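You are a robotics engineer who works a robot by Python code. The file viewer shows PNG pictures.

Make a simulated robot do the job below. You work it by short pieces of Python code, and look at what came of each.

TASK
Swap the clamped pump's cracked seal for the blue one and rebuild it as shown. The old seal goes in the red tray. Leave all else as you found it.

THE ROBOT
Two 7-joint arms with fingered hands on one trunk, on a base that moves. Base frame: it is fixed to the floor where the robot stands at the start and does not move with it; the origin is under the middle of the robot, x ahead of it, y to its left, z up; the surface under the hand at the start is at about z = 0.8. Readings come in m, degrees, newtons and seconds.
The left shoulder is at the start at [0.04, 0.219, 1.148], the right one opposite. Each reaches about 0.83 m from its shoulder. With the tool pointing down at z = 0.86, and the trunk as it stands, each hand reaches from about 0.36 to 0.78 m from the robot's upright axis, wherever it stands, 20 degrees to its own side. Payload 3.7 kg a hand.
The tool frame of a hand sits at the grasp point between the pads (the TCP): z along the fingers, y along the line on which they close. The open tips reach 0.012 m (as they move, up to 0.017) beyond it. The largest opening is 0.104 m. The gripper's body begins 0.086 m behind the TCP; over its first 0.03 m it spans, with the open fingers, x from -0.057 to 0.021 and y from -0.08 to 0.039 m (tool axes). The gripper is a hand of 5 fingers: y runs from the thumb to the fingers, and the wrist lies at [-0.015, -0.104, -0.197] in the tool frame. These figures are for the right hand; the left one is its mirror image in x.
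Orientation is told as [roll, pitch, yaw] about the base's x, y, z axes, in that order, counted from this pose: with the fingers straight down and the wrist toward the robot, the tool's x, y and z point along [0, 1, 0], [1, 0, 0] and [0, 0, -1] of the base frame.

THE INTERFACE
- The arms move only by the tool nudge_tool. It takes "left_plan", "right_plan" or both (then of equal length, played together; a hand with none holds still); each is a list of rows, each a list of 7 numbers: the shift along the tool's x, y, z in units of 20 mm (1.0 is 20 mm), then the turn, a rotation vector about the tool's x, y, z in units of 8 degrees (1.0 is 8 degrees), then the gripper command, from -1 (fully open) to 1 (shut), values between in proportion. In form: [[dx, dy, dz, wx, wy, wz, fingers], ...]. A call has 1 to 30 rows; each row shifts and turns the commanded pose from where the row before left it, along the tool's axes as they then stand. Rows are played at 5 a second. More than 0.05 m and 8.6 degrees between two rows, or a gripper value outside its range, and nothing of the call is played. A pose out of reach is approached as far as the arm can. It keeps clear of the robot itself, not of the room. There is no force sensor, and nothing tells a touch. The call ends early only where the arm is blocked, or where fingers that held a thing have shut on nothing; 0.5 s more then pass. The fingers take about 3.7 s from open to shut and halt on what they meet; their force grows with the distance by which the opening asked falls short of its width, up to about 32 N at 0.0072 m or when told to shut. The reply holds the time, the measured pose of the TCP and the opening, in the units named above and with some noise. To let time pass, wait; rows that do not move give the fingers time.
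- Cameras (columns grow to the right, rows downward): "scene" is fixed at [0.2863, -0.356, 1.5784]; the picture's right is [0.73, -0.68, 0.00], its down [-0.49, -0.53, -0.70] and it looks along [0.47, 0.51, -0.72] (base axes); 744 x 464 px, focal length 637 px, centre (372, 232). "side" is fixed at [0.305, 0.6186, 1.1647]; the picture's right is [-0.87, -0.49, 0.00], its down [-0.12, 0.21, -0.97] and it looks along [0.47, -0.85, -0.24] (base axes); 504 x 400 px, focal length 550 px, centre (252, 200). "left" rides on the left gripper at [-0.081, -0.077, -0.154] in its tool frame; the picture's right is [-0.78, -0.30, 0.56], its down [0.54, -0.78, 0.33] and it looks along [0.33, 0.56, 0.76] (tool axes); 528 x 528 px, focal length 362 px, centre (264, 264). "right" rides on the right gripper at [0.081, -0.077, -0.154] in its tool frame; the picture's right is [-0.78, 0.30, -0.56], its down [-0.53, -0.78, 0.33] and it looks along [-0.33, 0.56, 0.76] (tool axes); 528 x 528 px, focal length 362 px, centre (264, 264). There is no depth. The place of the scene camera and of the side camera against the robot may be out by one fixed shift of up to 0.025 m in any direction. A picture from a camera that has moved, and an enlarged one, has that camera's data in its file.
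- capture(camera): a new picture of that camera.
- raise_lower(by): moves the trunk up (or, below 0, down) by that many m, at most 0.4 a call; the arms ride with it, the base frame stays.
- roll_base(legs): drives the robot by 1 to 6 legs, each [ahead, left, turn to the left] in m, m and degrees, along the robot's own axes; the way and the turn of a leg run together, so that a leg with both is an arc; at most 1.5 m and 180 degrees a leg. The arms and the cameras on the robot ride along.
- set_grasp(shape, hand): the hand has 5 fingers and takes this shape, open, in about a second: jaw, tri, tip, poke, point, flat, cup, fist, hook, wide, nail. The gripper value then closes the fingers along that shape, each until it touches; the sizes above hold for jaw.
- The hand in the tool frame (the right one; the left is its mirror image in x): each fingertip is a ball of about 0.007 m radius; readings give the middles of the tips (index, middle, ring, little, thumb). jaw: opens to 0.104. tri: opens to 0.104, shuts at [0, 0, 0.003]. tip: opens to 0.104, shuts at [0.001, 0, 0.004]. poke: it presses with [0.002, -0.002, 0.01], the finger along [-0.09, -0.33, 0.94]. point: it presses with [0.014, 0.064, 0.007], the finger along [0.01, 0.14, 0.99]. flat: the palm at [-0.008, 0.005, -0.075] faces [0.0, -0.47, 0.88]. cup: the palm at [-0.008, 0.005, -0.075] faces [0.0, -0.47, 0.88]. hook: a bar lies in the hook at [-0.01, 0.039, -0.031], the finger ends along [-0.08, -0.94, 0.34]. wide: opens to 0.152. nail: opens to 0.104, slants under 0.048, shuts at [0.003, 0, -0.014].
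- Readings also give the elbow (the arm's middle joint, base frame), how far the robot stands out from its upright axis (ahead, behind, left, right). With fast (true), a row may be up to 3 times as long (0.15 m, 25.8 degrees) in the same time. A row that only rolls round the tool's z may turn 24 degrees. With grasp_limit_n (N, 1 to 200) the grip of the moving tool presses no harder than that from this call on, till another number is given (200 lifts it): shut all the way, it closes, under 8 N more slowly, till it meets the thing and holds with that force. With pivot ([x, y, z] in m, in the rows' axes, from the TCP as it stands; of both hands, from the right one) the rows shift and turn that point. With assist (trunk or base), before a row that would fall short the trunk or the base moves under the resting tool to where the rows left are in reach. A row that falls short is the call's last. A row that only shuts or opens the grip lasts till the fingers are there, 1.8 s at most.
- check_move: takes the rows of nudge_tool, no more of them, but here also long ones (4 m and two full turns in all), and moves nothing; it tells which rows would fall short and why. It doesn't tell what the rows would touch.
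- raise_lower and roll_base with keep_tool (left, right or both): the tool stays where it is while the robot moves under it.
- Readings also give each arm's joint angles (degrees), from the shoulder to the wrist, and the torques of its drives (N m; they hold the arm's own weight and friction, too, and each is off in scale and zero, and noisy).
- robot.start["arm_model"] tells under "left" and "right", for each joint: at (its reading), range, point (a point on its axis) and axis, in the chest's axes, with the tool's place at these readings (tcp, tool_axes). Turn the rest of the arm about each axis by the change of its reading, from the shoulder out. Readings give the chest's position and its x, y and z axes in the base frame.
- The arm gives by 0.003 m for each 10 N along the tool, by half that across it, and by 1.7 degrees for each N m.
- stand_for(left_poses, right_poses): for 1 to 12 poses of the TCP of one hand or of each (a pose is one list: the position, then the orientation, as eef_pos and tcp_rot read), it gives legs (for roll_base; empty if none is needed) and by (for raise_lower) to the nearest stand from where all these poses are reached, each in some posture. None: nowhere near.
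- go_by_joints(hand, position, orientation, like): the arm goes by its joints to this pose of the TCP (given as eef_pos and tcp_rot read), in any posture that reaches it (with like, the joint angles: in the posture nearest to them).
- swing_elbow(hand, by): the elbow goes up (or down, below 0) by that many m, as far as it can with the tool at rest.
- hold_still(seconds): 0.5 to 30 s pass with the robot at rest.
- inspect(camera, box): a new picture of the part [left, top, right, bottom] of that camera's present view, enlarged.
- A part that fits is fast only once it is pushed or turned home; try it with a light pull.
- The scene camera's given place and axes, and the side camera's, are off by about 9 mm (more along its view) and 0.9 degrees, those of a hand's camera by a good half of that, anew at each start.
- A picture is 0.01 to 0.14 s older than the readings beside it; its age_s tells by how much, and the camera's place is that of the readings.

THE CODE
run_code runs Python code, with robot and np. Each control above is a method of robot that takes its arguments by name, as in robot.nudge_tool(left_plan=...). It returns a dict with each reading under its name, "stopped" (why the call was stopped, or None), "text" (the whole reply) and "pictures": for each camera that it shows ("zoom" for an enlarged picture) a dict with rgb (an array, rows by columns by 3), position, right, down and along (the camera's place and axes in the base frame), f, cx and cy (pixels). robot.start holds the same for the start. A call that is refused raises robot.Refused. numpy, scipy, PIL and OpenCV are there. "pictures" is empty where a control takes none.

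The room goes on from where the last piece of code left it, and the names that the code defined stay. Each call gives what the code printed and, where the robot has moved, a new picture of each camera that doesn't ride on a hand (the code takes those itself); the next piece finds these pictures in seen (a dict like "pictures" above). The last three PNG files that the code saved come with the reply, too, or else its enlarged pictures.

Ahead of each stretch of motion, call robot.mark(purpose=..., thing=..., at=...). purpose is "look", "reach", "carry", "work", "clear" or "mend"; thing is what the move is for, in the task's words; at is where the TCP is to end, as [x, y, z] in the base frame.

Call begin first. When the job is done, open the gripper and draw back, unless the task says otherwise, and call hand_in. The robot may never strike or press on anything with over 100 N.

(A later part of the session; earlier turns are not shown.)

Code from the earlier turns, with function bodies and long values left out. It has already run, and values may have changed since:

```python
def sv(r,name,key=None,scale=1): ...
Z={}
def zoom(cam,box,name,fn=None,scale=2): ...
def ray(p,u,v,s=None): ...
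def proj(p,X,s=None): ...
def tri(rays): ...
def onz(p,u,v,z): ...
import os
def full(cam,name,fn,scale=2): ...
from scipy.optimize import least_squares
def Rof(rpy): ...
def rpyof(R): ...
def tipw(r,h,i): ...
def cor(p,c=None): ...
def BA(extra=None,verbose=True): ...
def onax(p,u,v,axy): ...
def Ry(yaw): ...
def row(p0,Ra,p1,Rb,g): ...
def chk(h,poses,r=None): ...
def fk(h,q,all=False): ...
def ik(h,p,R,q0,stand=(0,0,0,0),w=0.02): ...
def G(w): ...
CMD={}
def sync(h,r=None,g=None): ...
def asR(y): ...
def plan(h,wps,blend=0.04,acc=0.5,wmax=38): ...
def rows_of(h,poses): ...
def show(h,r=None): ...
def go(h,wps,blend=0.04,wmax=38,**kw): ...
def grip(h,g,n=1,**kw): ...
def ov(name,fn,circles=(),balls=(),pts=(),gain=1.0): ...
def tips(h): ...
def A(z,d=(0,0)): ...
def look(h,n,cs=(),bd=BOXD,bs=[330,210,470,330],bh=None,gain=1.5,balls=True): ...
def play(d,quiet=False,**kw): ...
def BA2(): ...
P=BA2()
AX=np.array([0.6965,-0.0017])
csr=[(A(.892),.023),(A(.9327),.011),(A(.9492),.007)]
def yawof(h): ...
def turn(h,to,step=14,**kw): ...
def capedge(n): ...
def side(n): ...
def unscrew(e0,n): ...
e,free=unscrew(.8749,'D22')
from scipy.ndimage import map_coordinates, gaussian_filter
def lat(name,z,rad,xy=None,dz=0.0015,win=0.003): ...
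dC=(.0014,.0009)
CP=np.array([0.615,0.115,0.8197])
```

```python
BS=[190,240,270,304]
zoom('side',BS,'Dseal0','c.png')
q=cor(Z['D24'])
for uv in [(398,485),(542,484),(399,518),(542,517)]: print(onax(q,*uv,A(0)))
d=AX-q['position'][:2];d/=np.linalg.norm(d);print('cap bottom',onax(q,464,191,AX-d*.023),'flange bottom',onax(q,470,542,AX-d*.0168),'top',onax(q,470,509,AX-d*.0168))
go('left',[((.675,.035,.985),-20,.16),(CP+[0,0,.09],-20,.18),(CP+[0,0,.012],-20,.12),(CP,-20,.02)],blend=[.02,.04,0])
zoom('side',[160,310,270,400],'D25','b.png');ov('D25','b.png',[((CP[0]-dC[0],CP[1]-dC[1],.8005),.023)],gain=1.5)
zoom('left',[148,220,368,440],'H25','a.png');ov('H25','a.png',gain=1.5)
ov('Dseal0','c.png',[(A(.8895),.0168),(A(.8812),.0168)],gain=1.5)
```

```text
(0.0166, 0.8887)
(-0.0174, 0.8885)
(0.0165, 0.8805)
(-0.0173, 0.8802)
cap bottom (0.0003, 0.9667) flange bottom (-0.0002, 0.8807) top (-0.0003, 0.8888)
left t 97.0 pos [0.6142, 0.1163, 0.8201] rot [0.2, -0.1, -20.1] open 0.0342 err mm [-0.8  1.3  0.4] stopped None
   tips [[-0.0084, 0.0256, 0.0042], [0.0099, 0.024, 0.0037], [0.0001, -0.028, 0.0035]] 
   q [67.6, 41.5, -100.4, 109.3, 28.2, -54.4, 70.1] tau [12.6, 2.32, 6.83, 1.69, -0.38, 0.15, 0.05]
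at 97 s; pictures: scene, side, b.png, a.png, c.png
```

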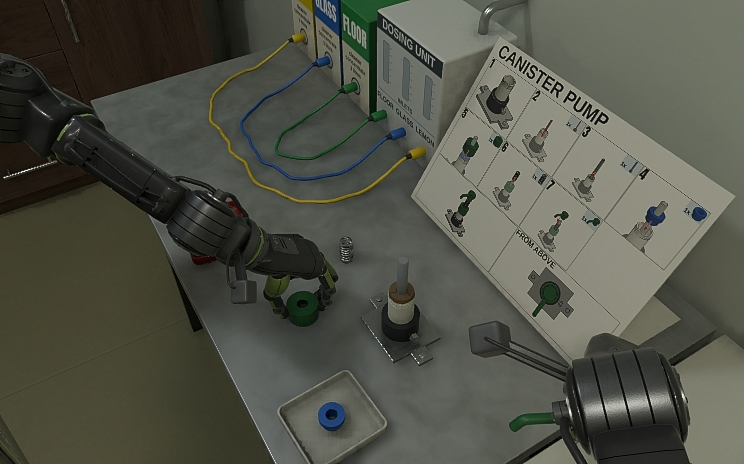

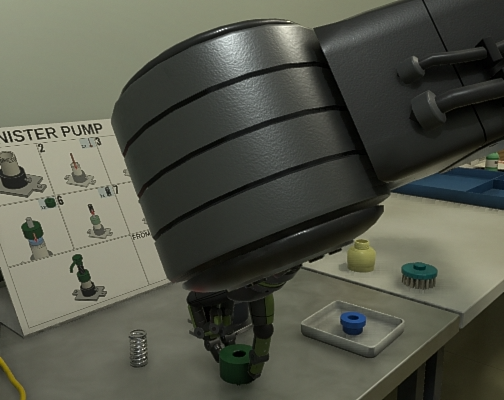

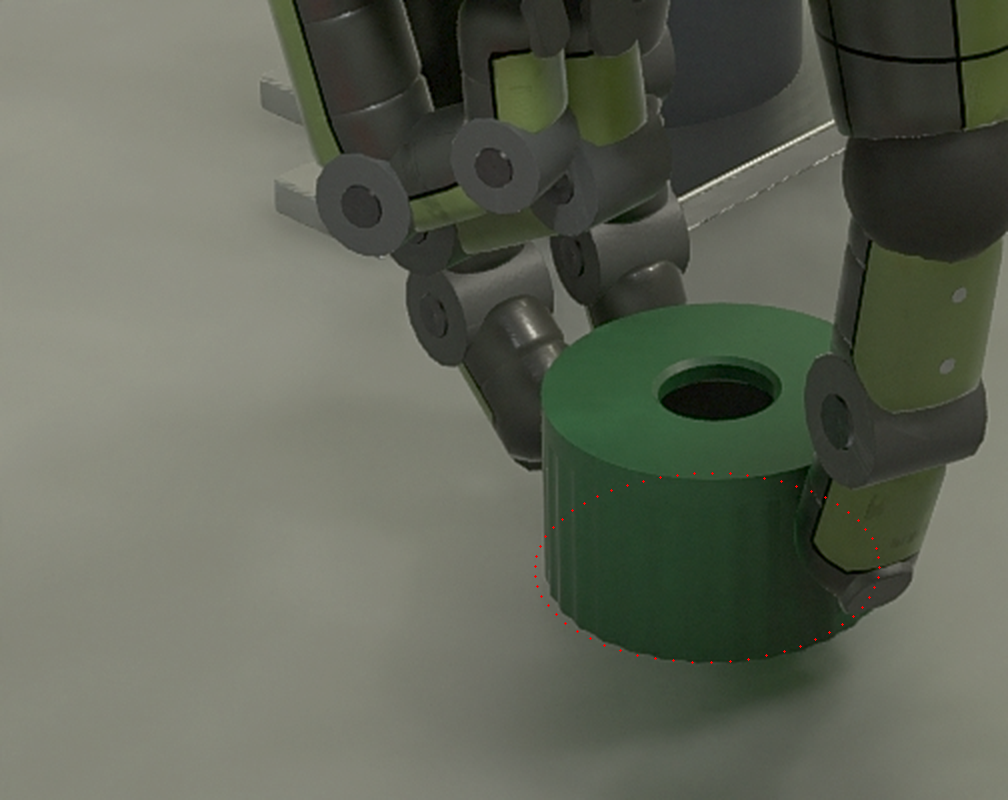

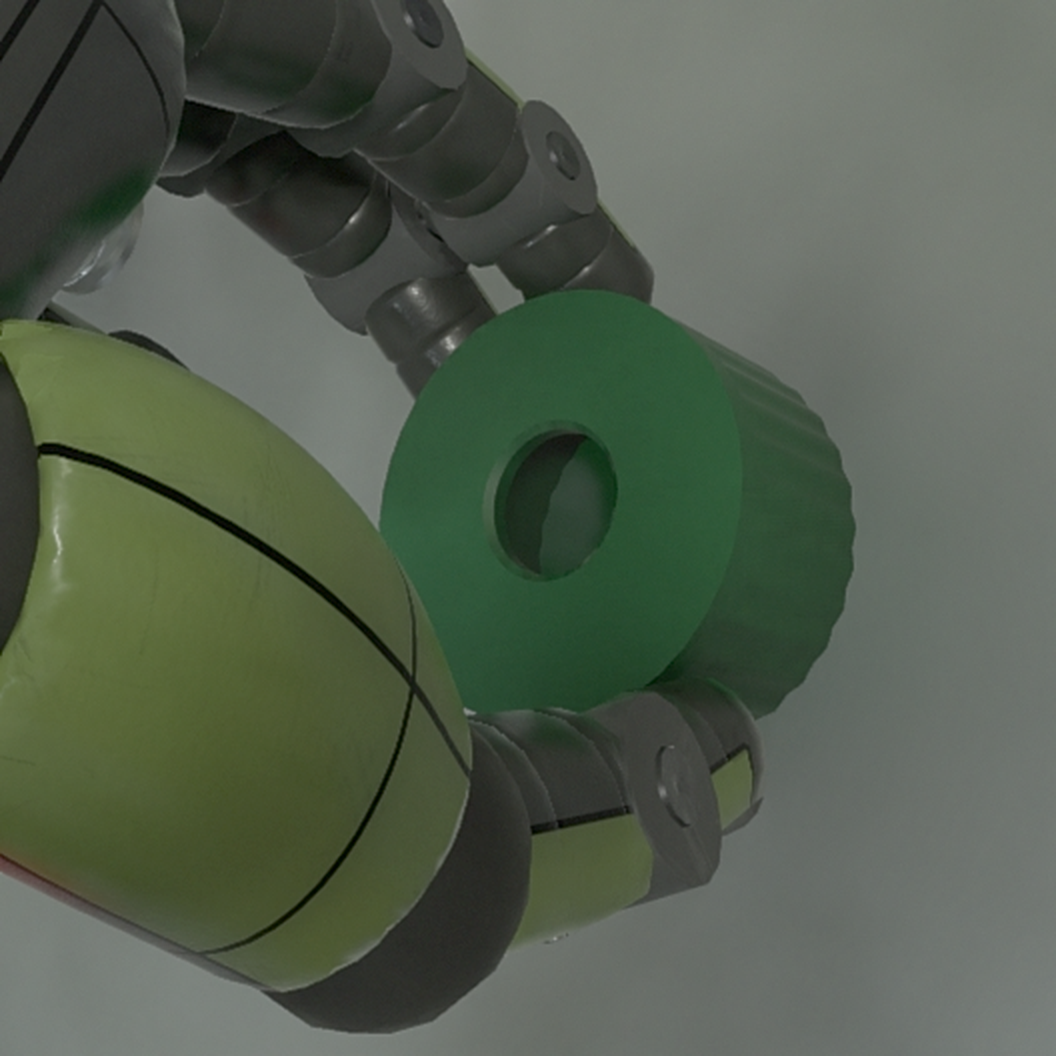

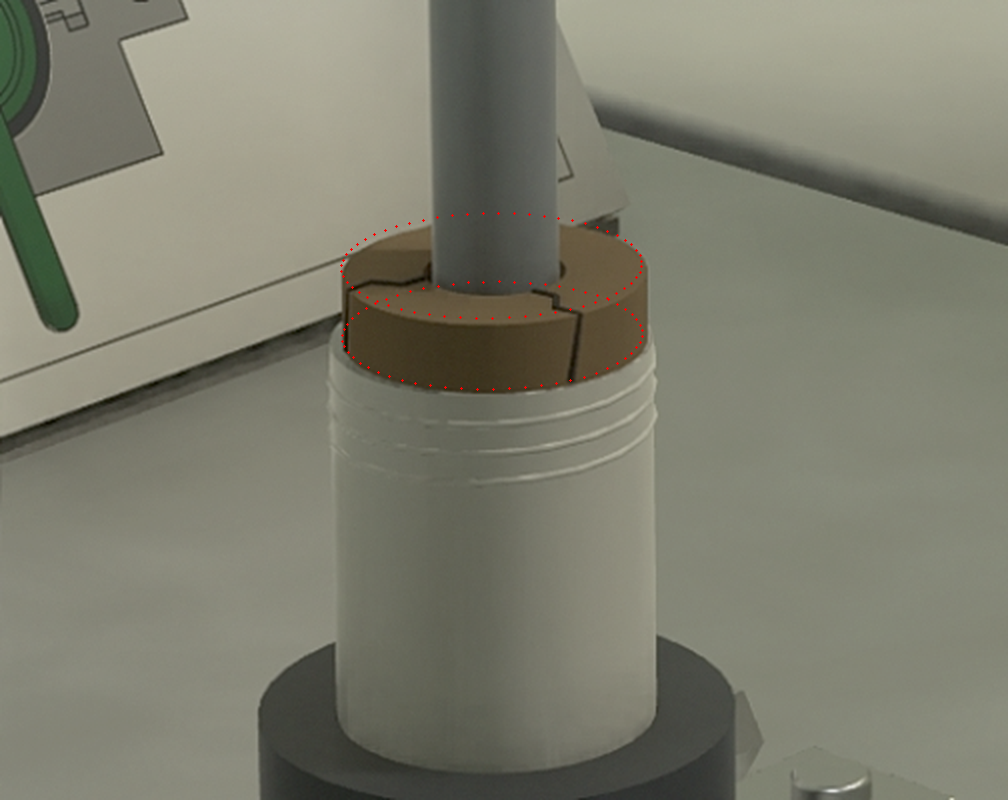

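```python
robot.mark(purpose='clear',thing='cap',at=list(CP+[0,0,.05]))
grip('left',G(.06),1,quiet=True)
dO=(.0012,.0003)
robot.mark(purpose='reach',thing='old seal',at=list(A(.889,dO)))
go('left',[(CP+[0,0,.05],-20,.12),(CP+[.015,-.02,.165],-20,.2),(A(.99,dO),-20,.16,G(.05)),(A(.94,dO),-20,.1),(A(.889,dO),-20,.07,G(.046))],blend=[.02,.04,.02,0])
css=[(A(.8887),.017),(A(.8806),.017),(A(.9492),.007)]
look('left','26',css,bd=[180,215,290,315],bs=[330,220,470,340])
```

```text
left t 102.1 pos [0.696, -0.0024, 0.8876] rot [0.2, -0.1, -20.1] open 0.0469 err mm [-1.7 -1.  -1.4] stopped None
   tips [[-0.0095, 0.0305, 0.0039], [0.0083, 0.0303, 0.0038], [0.0005, -0.0312, 0.0035]] 
   q [77.9, 19.1, -96.8, 88.6, 45.0, -58.5, 63.8] tau [16.71, 1.57, 7.75, 0.82, -0.49, 0.26, 0.06]
at 102 s; pictures: scene, side, a.png, b.png, c.png
```

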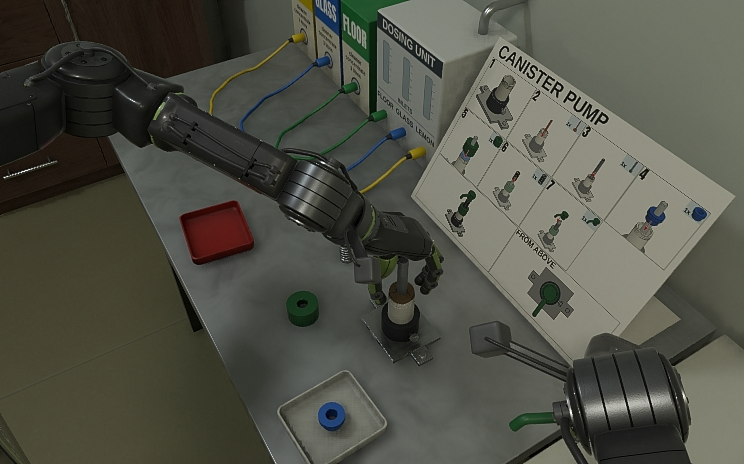

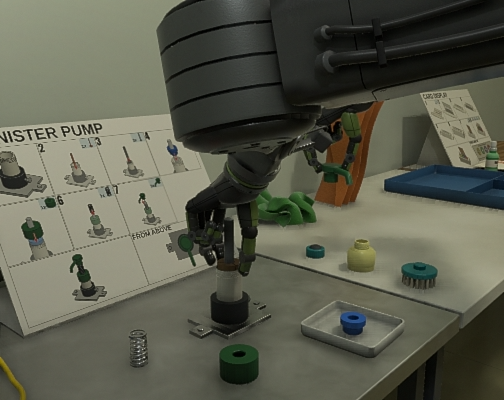

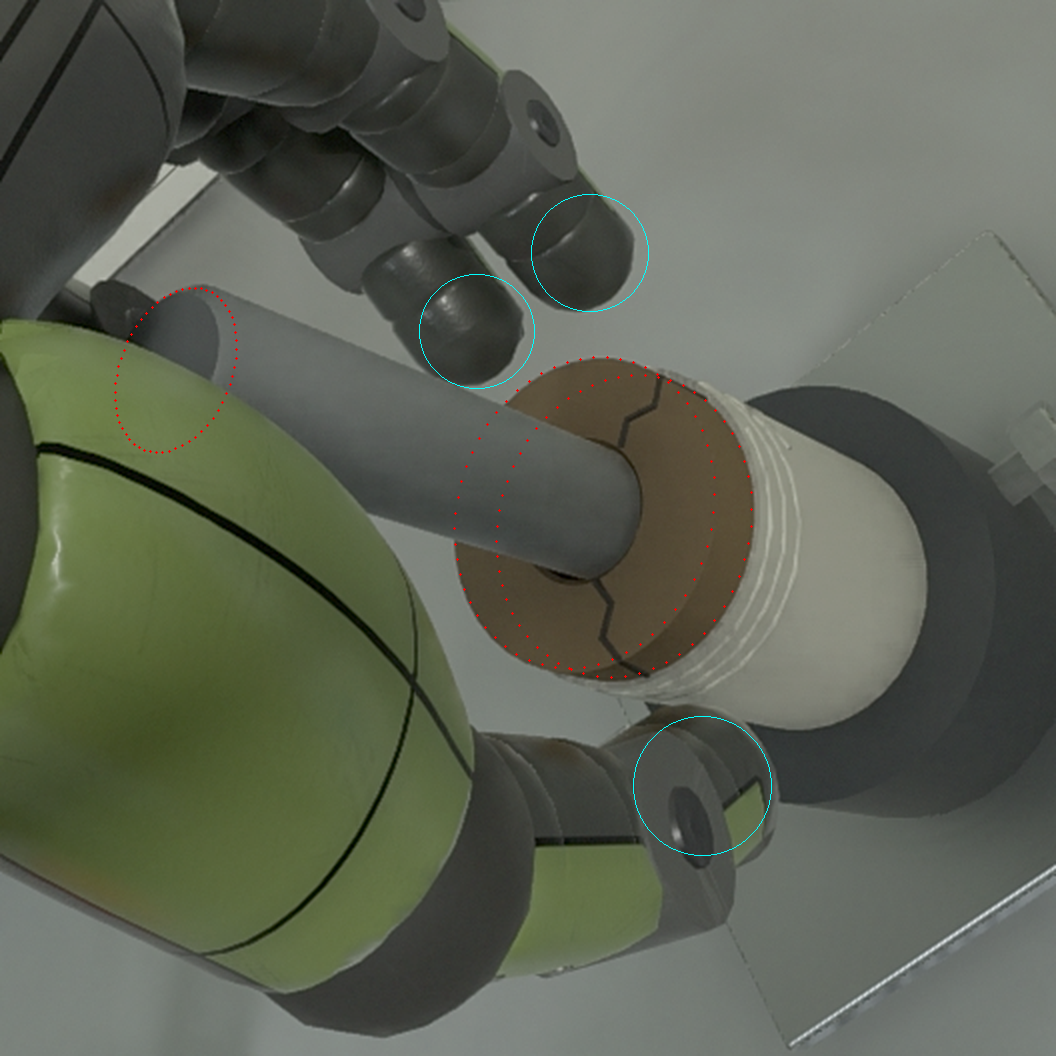

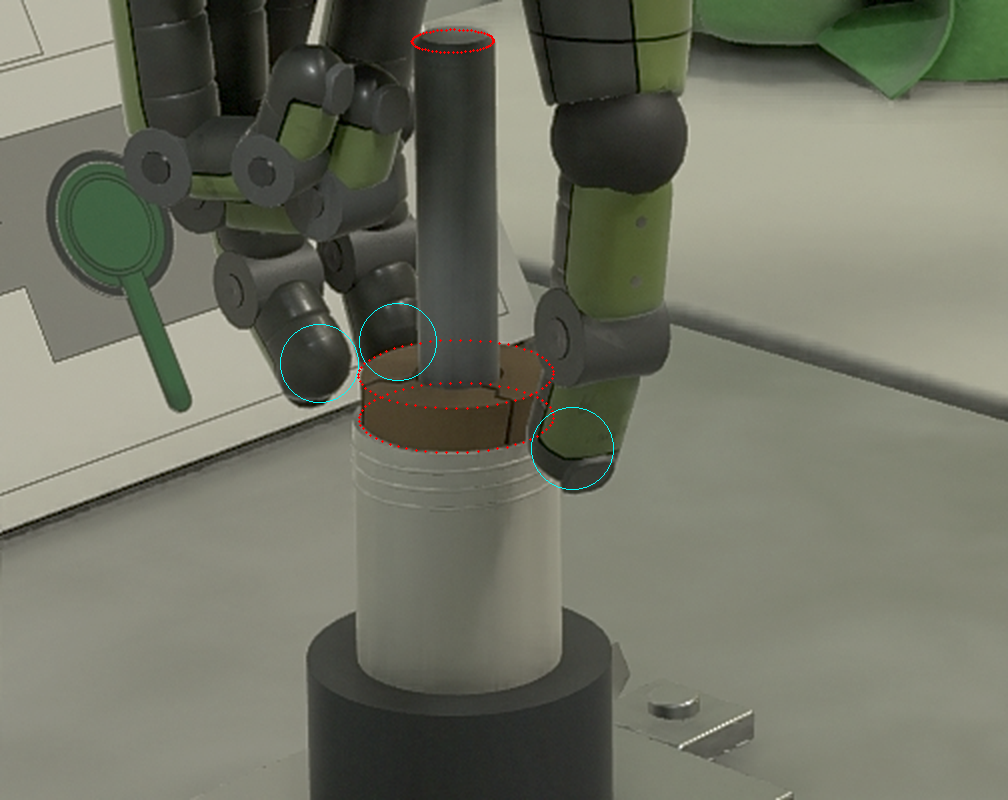

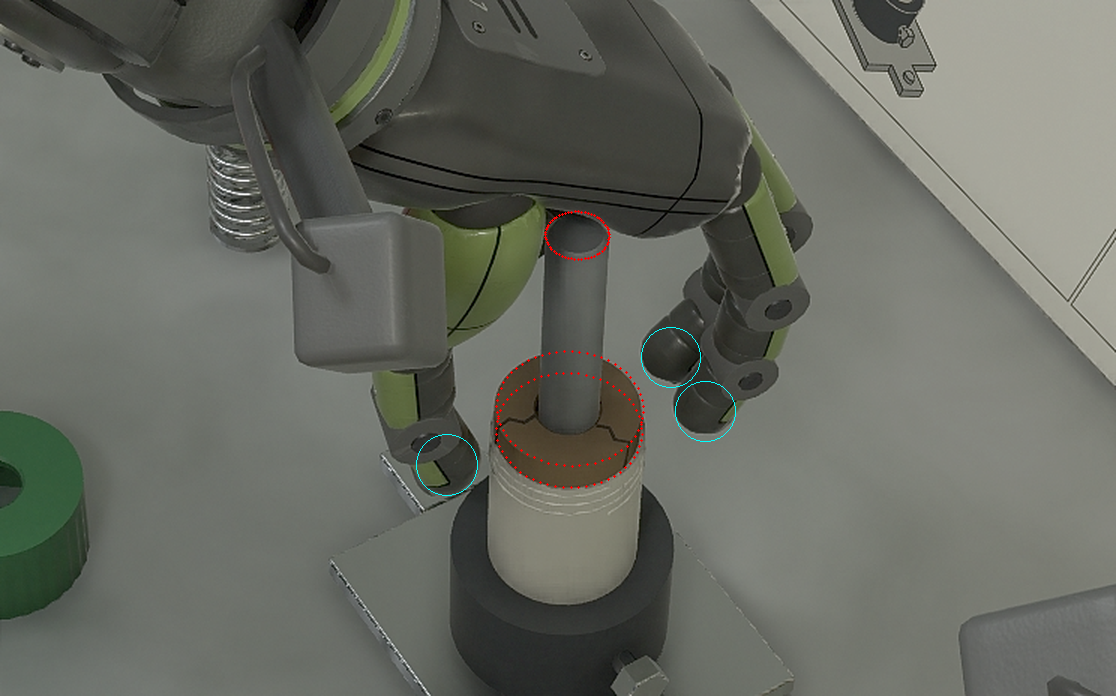

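```python
robot.mark(purpose='work',thing='old seal',at=list(A(.906,dO)))
play({'left':[(A(.8897,dO),Ry(-20),G(.042))]+[(A(.8897,dO),Ry(-20),1)]*2},grasp_limit_n=25)
go('left',[(A(.906,dO),-20,.015)])
look('left','27',[(A(.905),.017),(A(.897),.017),(A(.9492),.007)],bd=[180,205,290,305],bs=[330,220,470,340],balls=False)
```

```text
left t 104.2 pos [0.6979, -0.0006, 0.8883] rot [0.3, -0.1, -20.1] open 0.0275 err mm [ 0.2  0.8 -1.4] stopped None
   tips [[-0.0094, 0.02, 0.0032], [0.0089, 0.0187, 0.0028], [0.0002, -0.0207, 0.002]] 
   q [77.9, 19.1, -96.7, 88.6, 45.0, -58.7, 63.8] tau [16.16, -0.14, 6.92, 1.6, -0.11, 0.27, 0.11]
left t 105.8 pos [0.6965, -0.0003, 0.9053] rot [0.3, -0.1, -20.1] open 0.0268 err mm [-1.2  1.1 -0.7] stopped None
   tips [[-0.008, 0.0204, 0.0035], [0.0105, 0.0177, 0.0042], [-0.0009, -0.0207, 0.0035]] 
   q [79.4, 19.6, -95.6, 89.9, 46.7, -60.2, 63.0] tau [17.11, 1.51, 7.74, 1.08, -0.35, 0.21, 0.05]
at 106 s; pictures: scene, side, a.png, b.png, c.png
```

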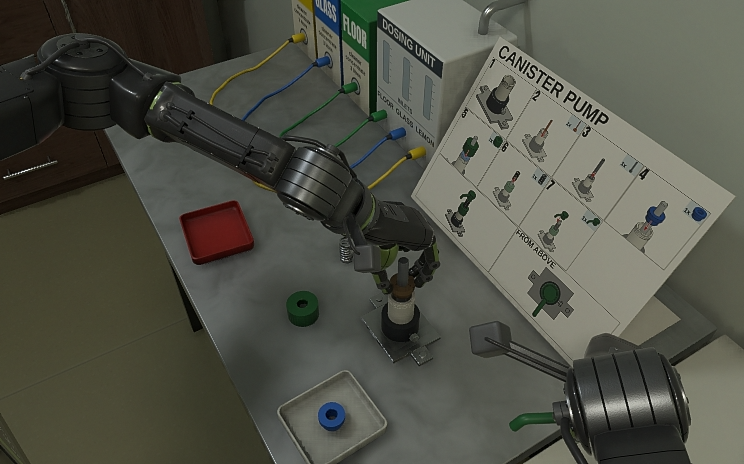

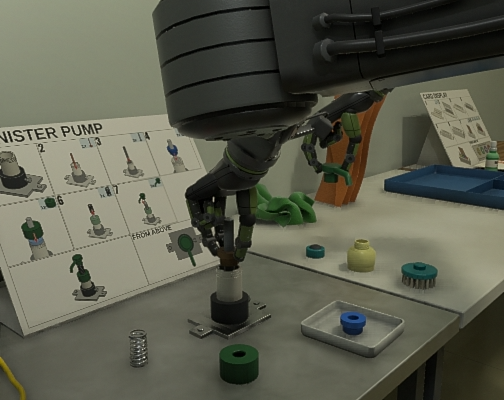

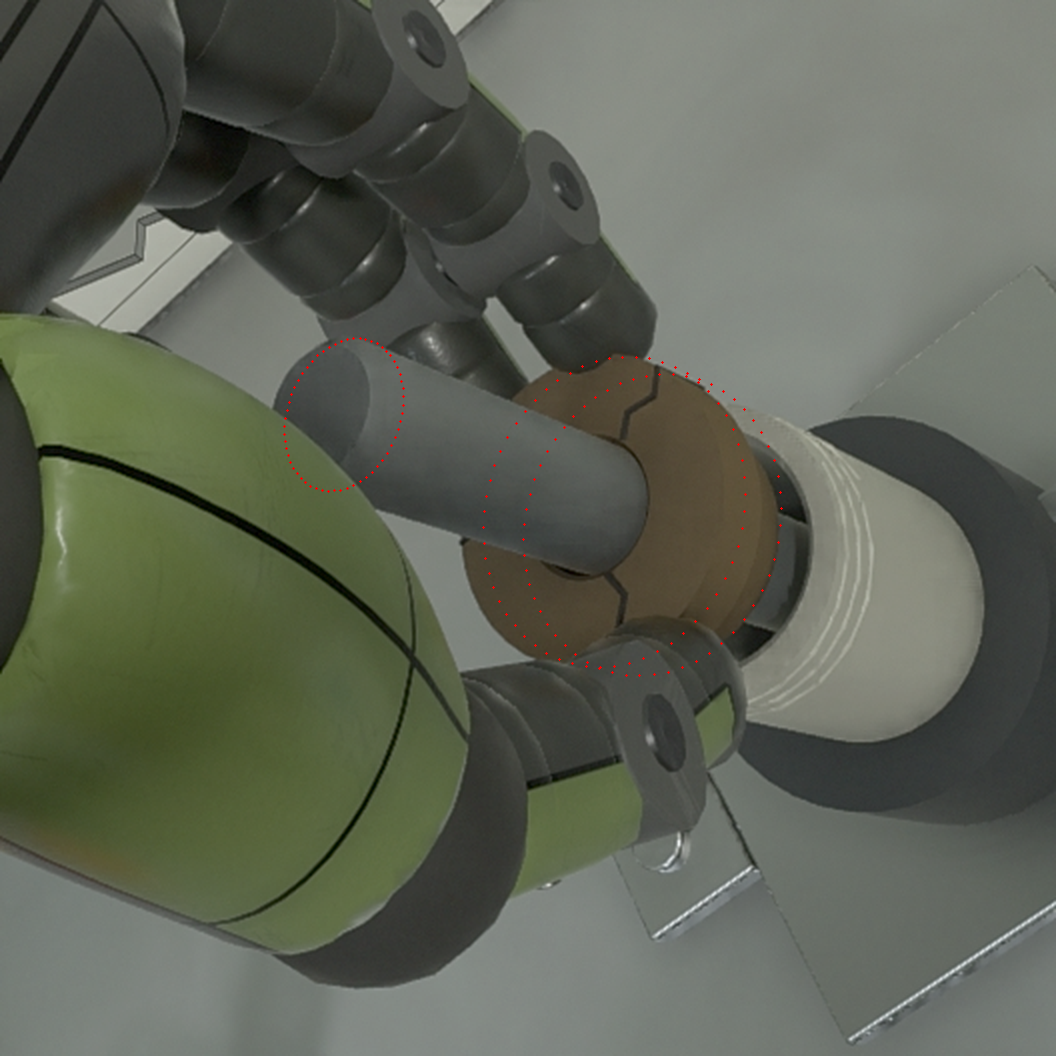

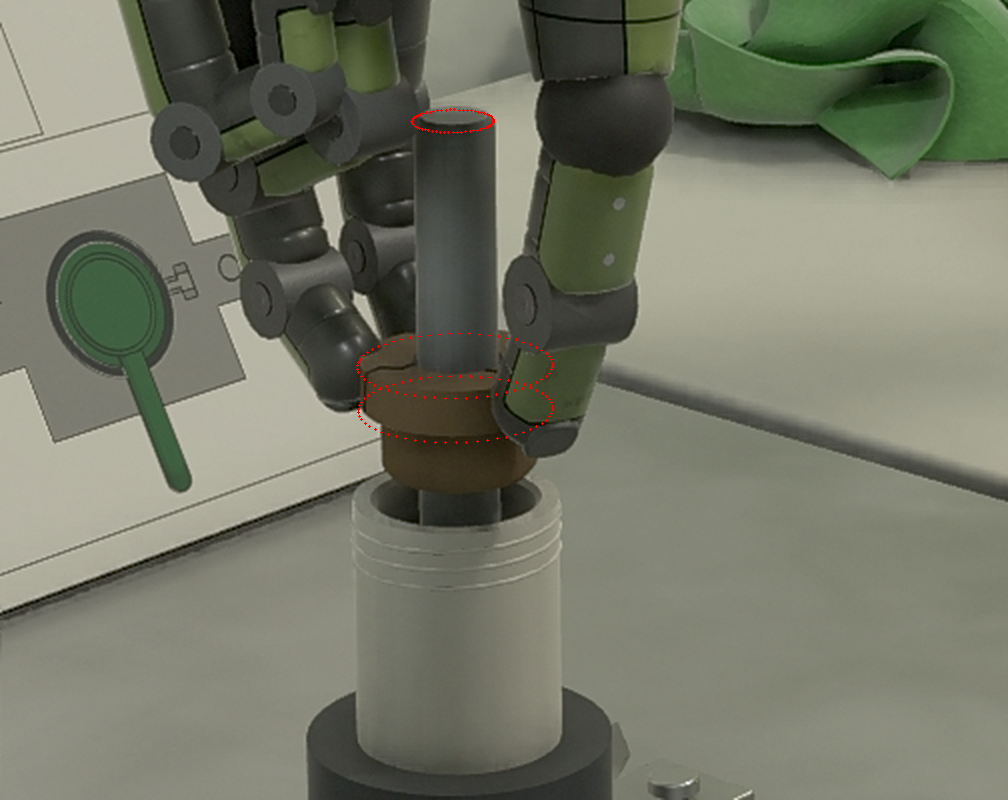

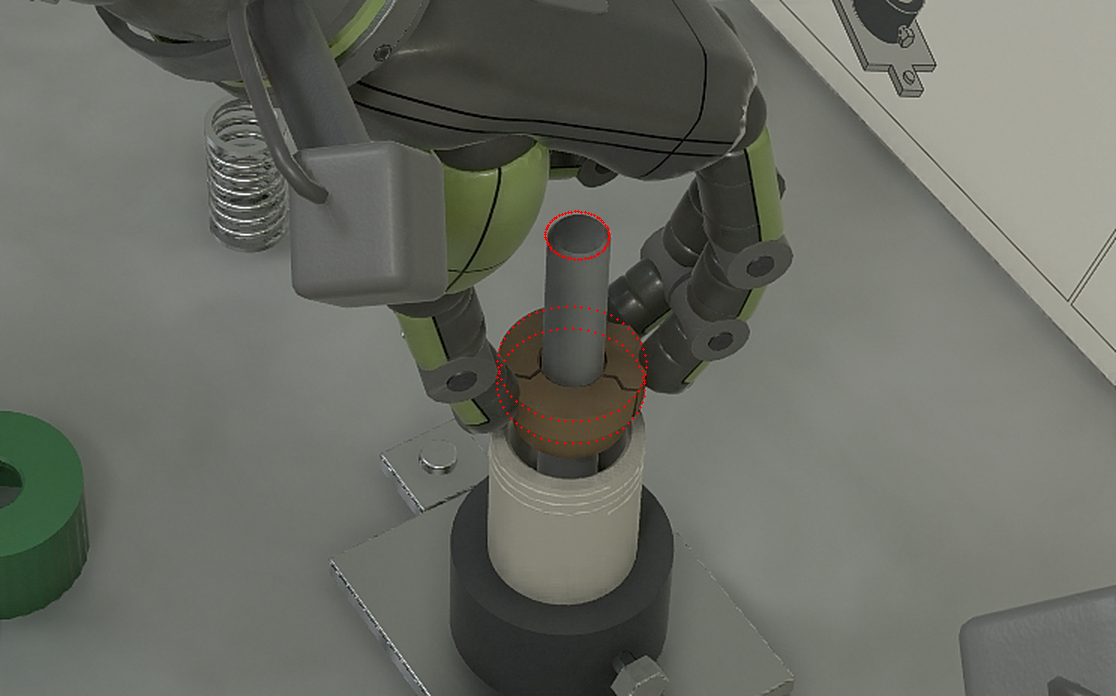

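```python
robot.mark(purpose='carry',thing='old seal',at=list(A(.982,dO)))
go('left',[(A(.982,dO),-20,.055)])
look('left','28',[(A(.9492),.007)],bd=[180,180,290,290],bs=[330,210,470,330],balls=False)
red=np.array([onz(cor(Z['SF']),*uv,0.817) for uv in [(360,432),(472,402),(508,483),(388,518)]]);print(red,red.mean(0))
```

```text
left t 107.9 pos [0.6967, -0.0002, 0.9829] rot [0.2, -0.1, -20.1] open 0.0264 err mm [-1.   1.2  0.9] stopped None
   tips [[-0.0072, 0.0197, 0.0042], [0.0083, 0.0189, 0.0045], [0.0011, -0.0226, 0.0019]] 
   q [87.1, 20.7, -91.9, 93.2, 55.4, -66.1, 60.1] tau [16.84, 0.56, 7.88, -0.53, -0.49, 0.29, 0.08]
[[0.5863 0.405  0.817 ]
 [0.6747 0.3698 0.817 ]
 [0.6401 0.2716 0.817 ]
 [0.5503 0.3067 0.817 ]] [0.6128 0.3383 0.817 ]
at 108 s; pictures: scene, side, a.png, b.png, c.png
```

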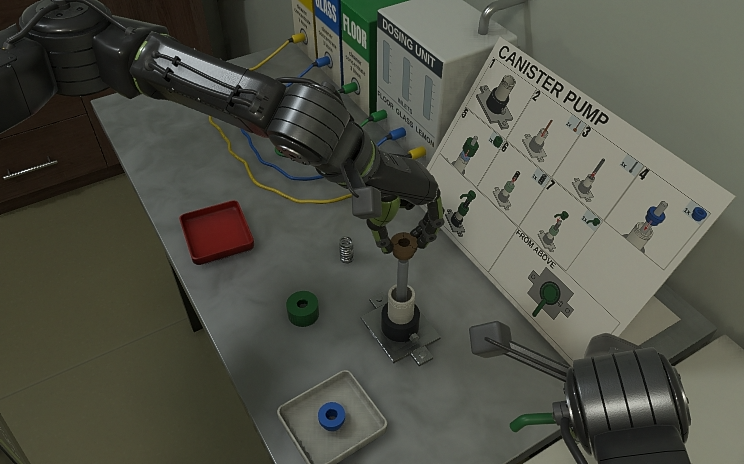

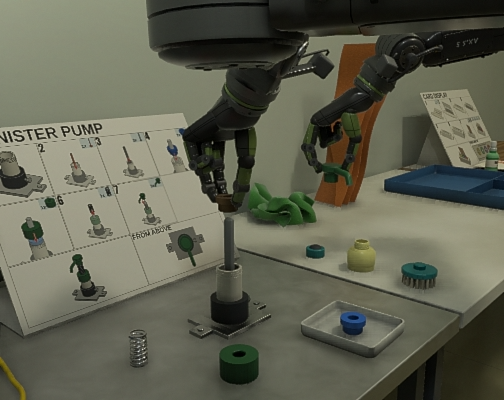

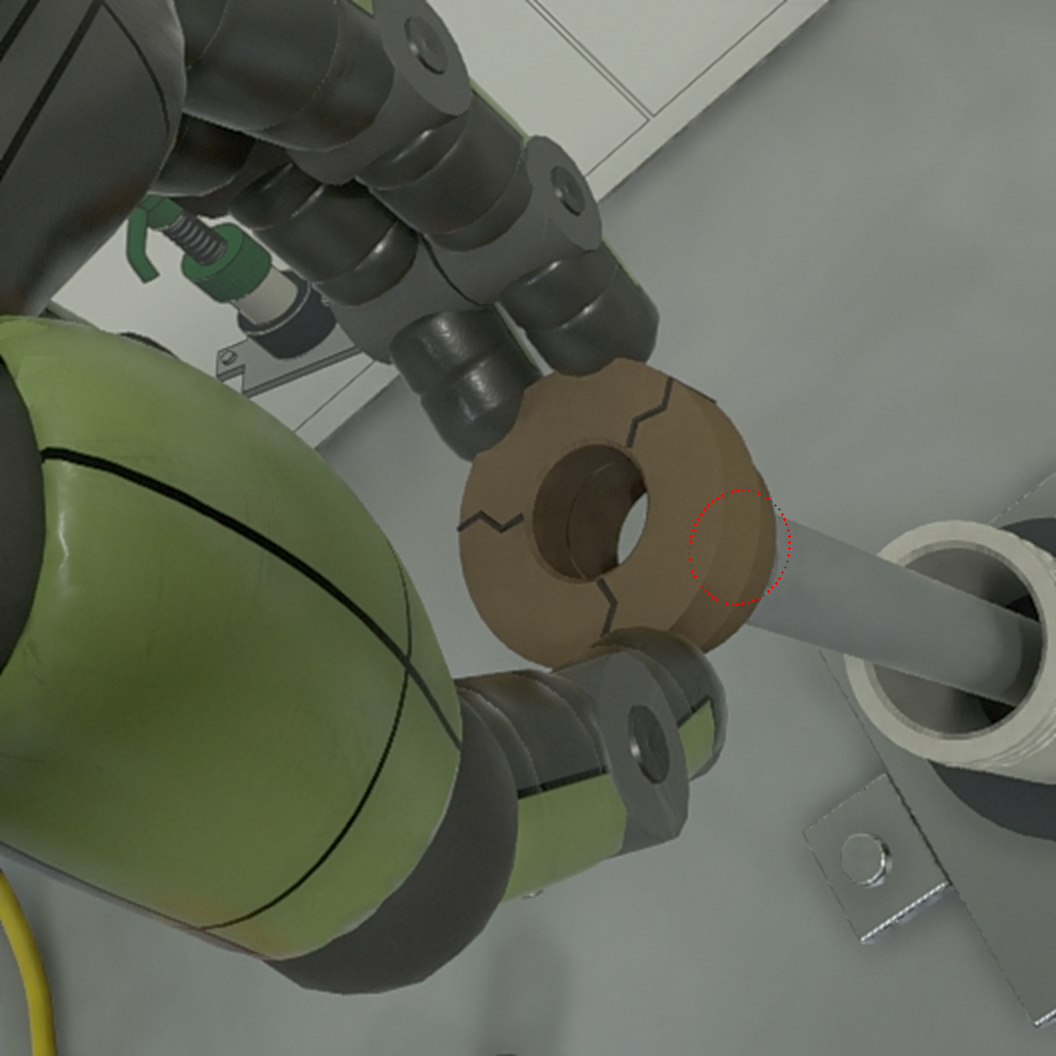

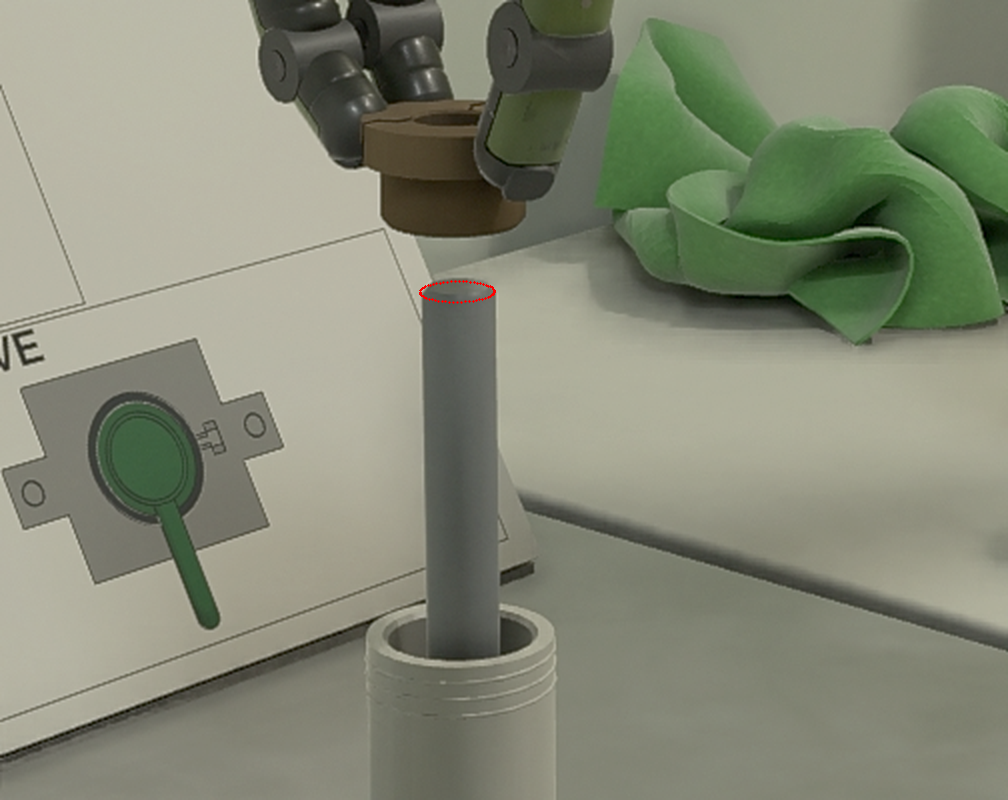

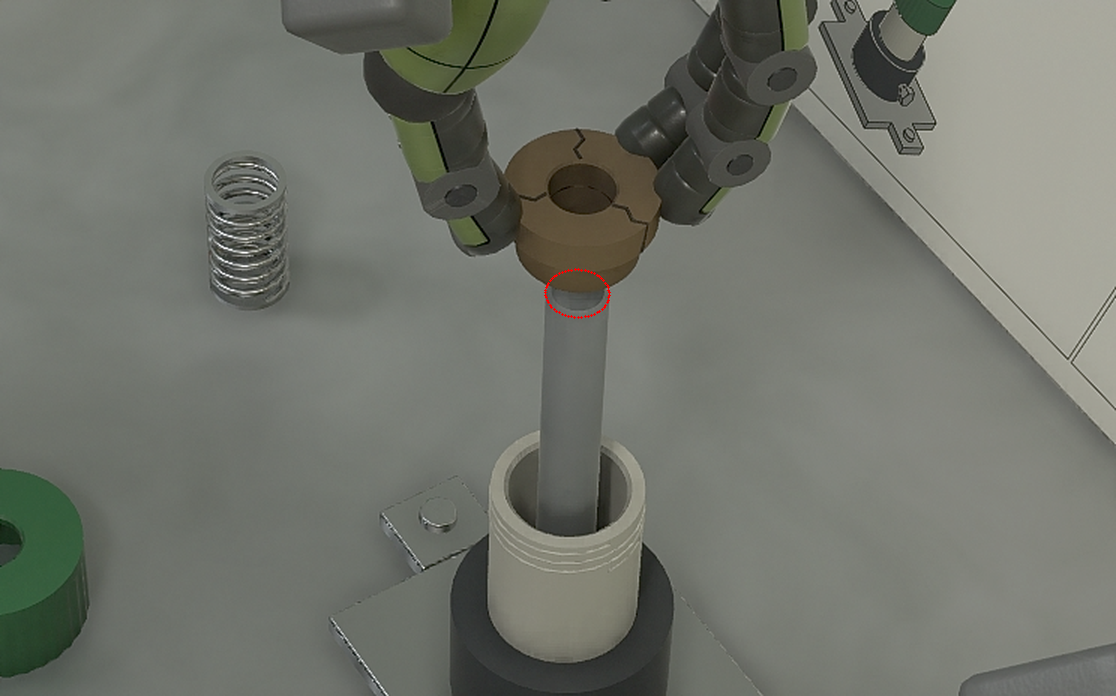

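```python
def fitcirc(items,c0,free=(0,1,2),win=.002,it=4,pr=True):
    """items: (picture, dz, radius, angle ranges or None); fit the common centre from edges"""
    c=np.array(c0,float)
    for _ in range(it):
        obs=[]
        for name,dz,rad,arcs in items:
            p=Z[name];q=cor(p);im=gaussian_filter(np.log(p['rgb'].astype(float)+15),(.8,.8,0))
            az=np.arctan2(*(c[:2]-q['position'][:2])[::-1])
            aa=np.concatenate([np.radians(np.arange(a,b,5)) for a,b in (arcs or [(0,360)])])+az
            for a in aa:
                off=np.array([rad*np.cos(a),rad*np.sin(a),dz]);u=proj(q,c+off,1);t=proj(q,c+off+1e-4*np.array([-np.sin(a),np.cos(a),0]),1)-u;t/=np.linalg.norm(t);n=np.array([-t[1],t[0]])
                k=q['f']/((c-q['position'])@q['along']);s=np.linspace(-win*k,win*k,61);uv=u+s[:,None]*n
                pf=np.stack([map_coordinates(im[...,j],[uv[:,1],uv[:,0]],order=1) for j in range(3)],-1);g=gaussian_filter(np.linalg.norm(np.gradient(pf,axis=0),axis=1),2)
                i=np.argmax(g)
                if 1<i<59: obs.append((q,off,uv[i],n,k))
        def f(x):
            cc=c.copy();cc[list(free)]=x;return np.array([(proj(q,cc+off,1)-uv)@n/k*1e3 for q,off,uv,n,k in obs])
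        s=least_squares(f,c[list(free)],loss='cauchy',f_scale=.2,x_scale=.001);c[list(free)]=s.x;win=max(win*.6,.0008)
    if pr: print('centre',c,'n',len(obs),'med res mm',np.median(np.abs(s.fun)).round(3))
    return c
zoom('side',[310,290,395,357],'Db');zoom('scene',[270,375,394,452],'Sb',scale=1.5);os.remove('z.png')
cb=fitcirc([('Db',0,.017,[(-90,90)]),('Sb',0,.017,[(-90,90)]),('Db',0,.0078,[(90,270)]),('Sb',0,.0078,[(90,270)])],P['blue']-[0,0,.001],win=.003)
cc=[(cb,.017),(cb-[0,0,.008],.017),(cb-[0,0,.019],.0137)]
ov('Db','a.png',cc,gain=1.5);ov('Sb','b.png',cc,gain=1.5)
q=cor(Z['D28']);d=AX-q['position'][:2];d/=np.linalg.norm(d);print('seal bottom',onax(q,453,237,AX-d*.0137),'flange bottom',onax(q,453,180,AX-d*.017),'top',onax(q,453,137,AX-d*.017),onax(q,381,215,AX),onax(q,526,215,AX))
```

```text
centre [ 0.5276 -0.0449  0.8261] n 143 med res mm 0.079
seal bottom (0.0007, 0.9637) flange bottom (0.0006, 0.9754) top (0.0005, 0.9835) (0.0142, 0.9644) (-0.013, 0.9641)
at 108 s; pictures: a.png, b.png
```

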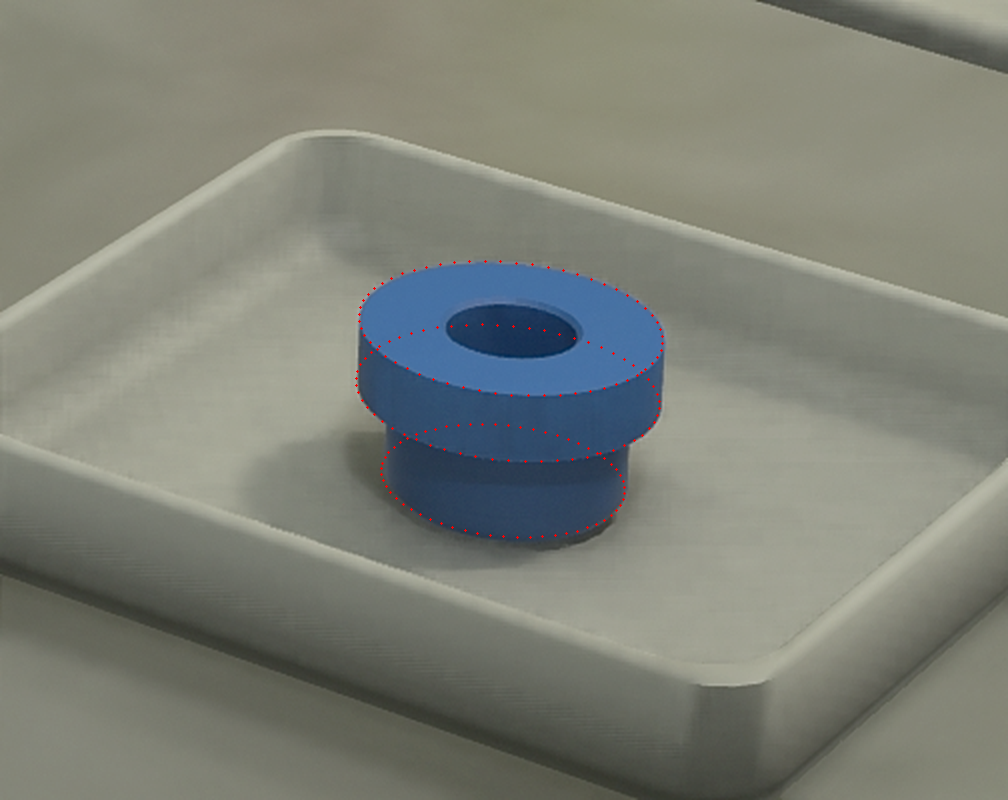

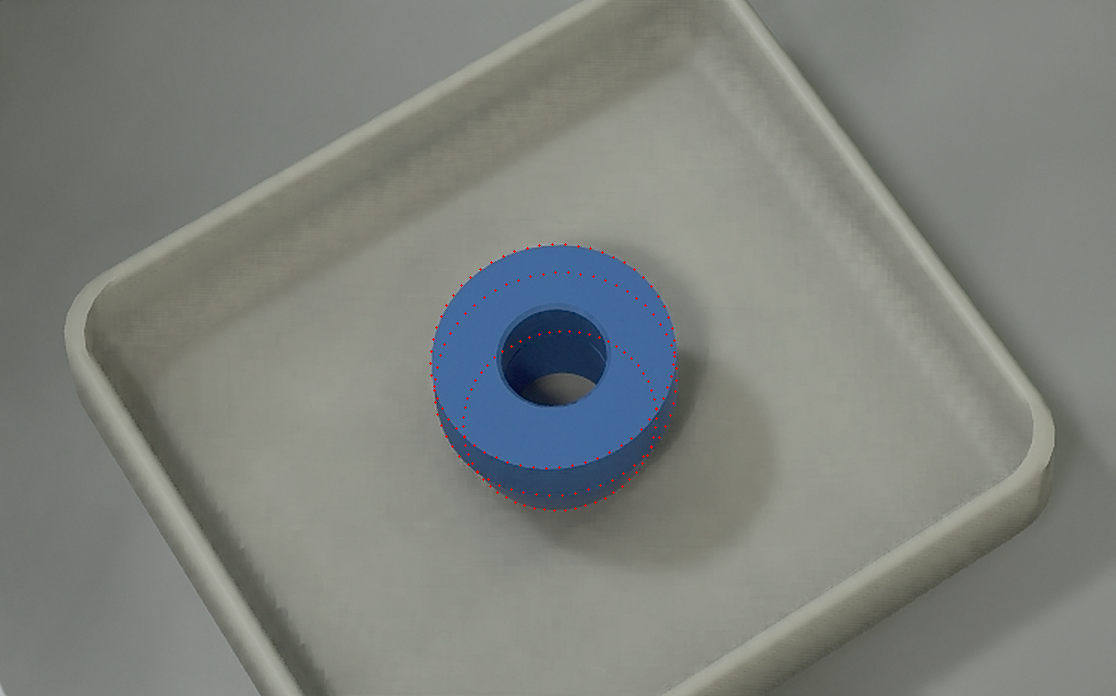

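```python
RT=np.array([.6128,.338,.8238])
robot.mark(purpose='carry',thing='old seal',at=list(RT))
go('left',[((.68,.08,.98),-18,.2),(RT+[0,0,.08],-8,.2),(RT+[0,0,.012],-8,.12),(RT,-8,.02)],blend=[.04,.05,0])
zoom('left',[100,170,420,490],'H29','a.png');ov('H29','a.png',gain=1.5)
zoom('scene',[160,180,280,275],'S29','b.png',scale=1.5);ov('S29','b.png',gain=1.5)
```

```text
left t 111.7 pos [0.6109, 0.3379, 0.8249] rot [-0.2, -0.2, -7.9] open 0.0257 err mm [-1.9 -0.1  1.1] stopped None
   tips [[-0.0091, 0.0199, 0.0043], [0.0087, 0.0185, 0.0045], [0.0011, -0.0226, 0.0019]] 
   q [68.5, 71.1, -101.4, 107.2, 37.4, -34.9, 57.5] tau [8.99, 4.92, 6.29, 0.79, -0.16, 0.02, 0.04]
at 112 s; pictures: scene, side, a.png, b.png
```

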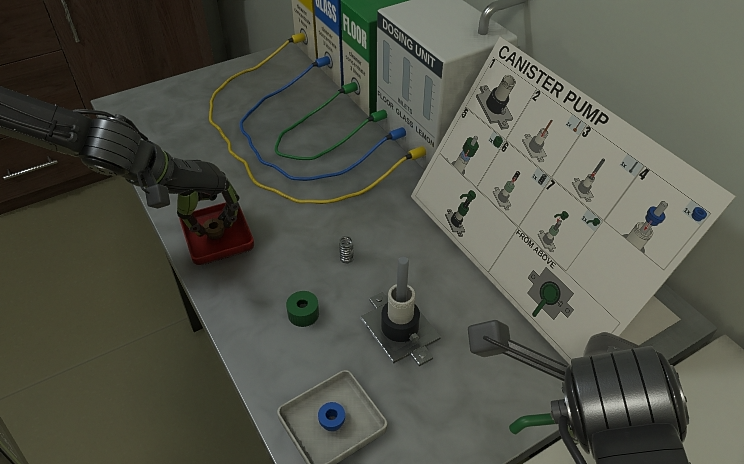

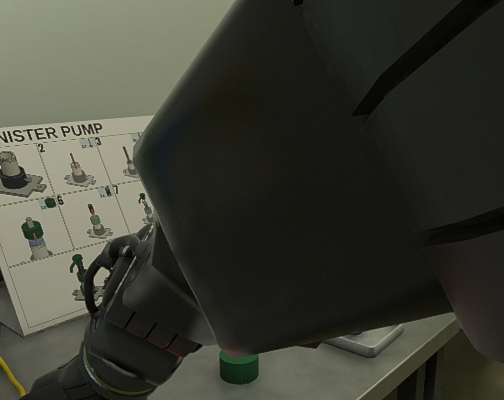

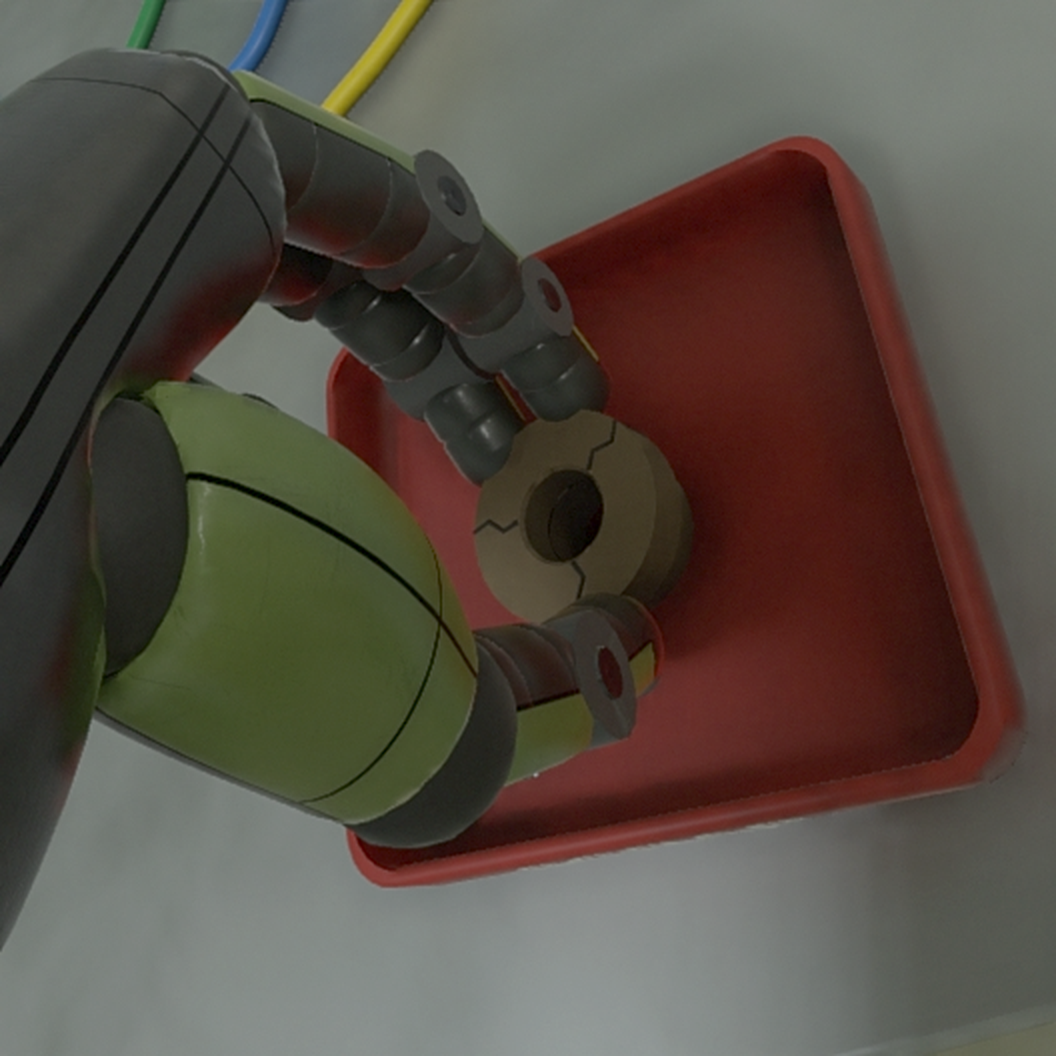

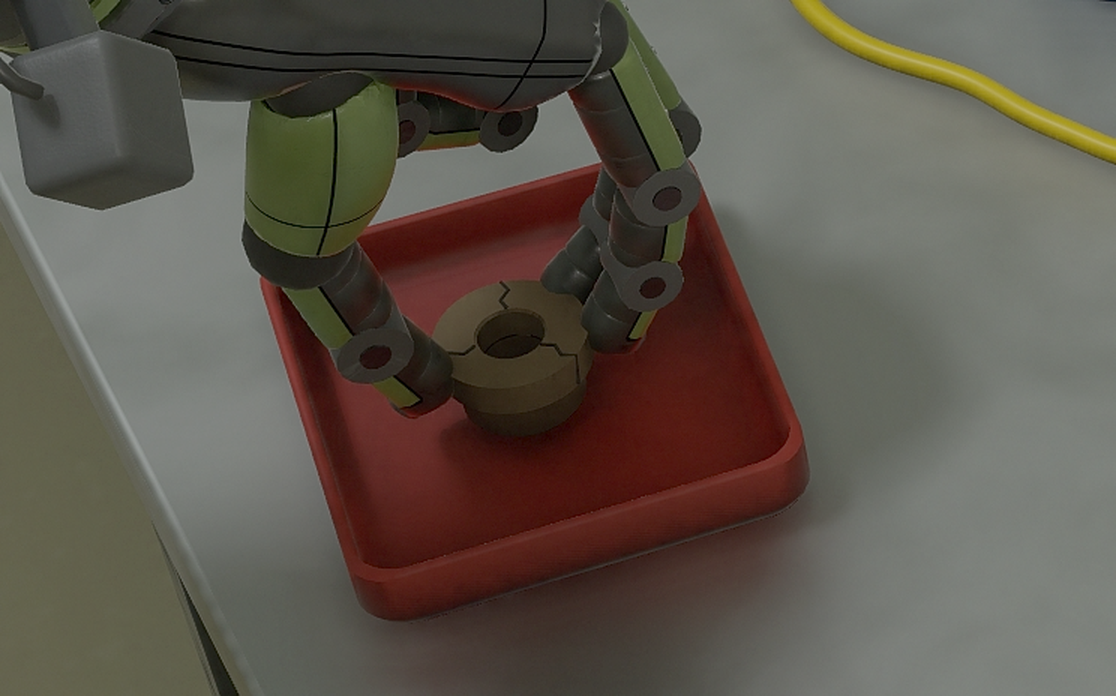

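```python
robot.mark(purpose='clear',thing='old seal',at=list(RT+[0,0,.06]))
grip('left',G(.046),1,quiet=True)
BP=np.array([cb[0]+.001,cb[1],.8262])
robot.mark(purpose='reach',thing='blue seal',at=list(BP))
go('left',[(RT+[0,0,.08],-8,.14),(BP+[0,0,.075],-35,.22,G(.048)),(BP,-35,.08)],blend=[.05,.045])
ccb=[(cb,.017),(cb-[0,0,.008],.017)]
look('left','30',ccb,bd=[300,280,405,360],bs=[270,365,394,452])
```

```text
left t 118.5 pos [0.5301, -0.0439, 0.8269] rot [0.0, -0.1, -35.1] open 0.0477 err mm [1.5 1.  0.7] stopped None
   tips [[-0.009, 0.0308, 0.004], [0.0082, 0.0319, 0.0042], [-0.0004, -0.0318, 0.0028]] 
   q [65.1, 19.5, -101.9, 111.2, 24.6, -65.8, 72.4] tau [13.58, 0.91, 7.13, 2.63, -0.44, 0.17, -0.01]
at 119 s; pictures: scene, side, a.png, b.png, c.png
```

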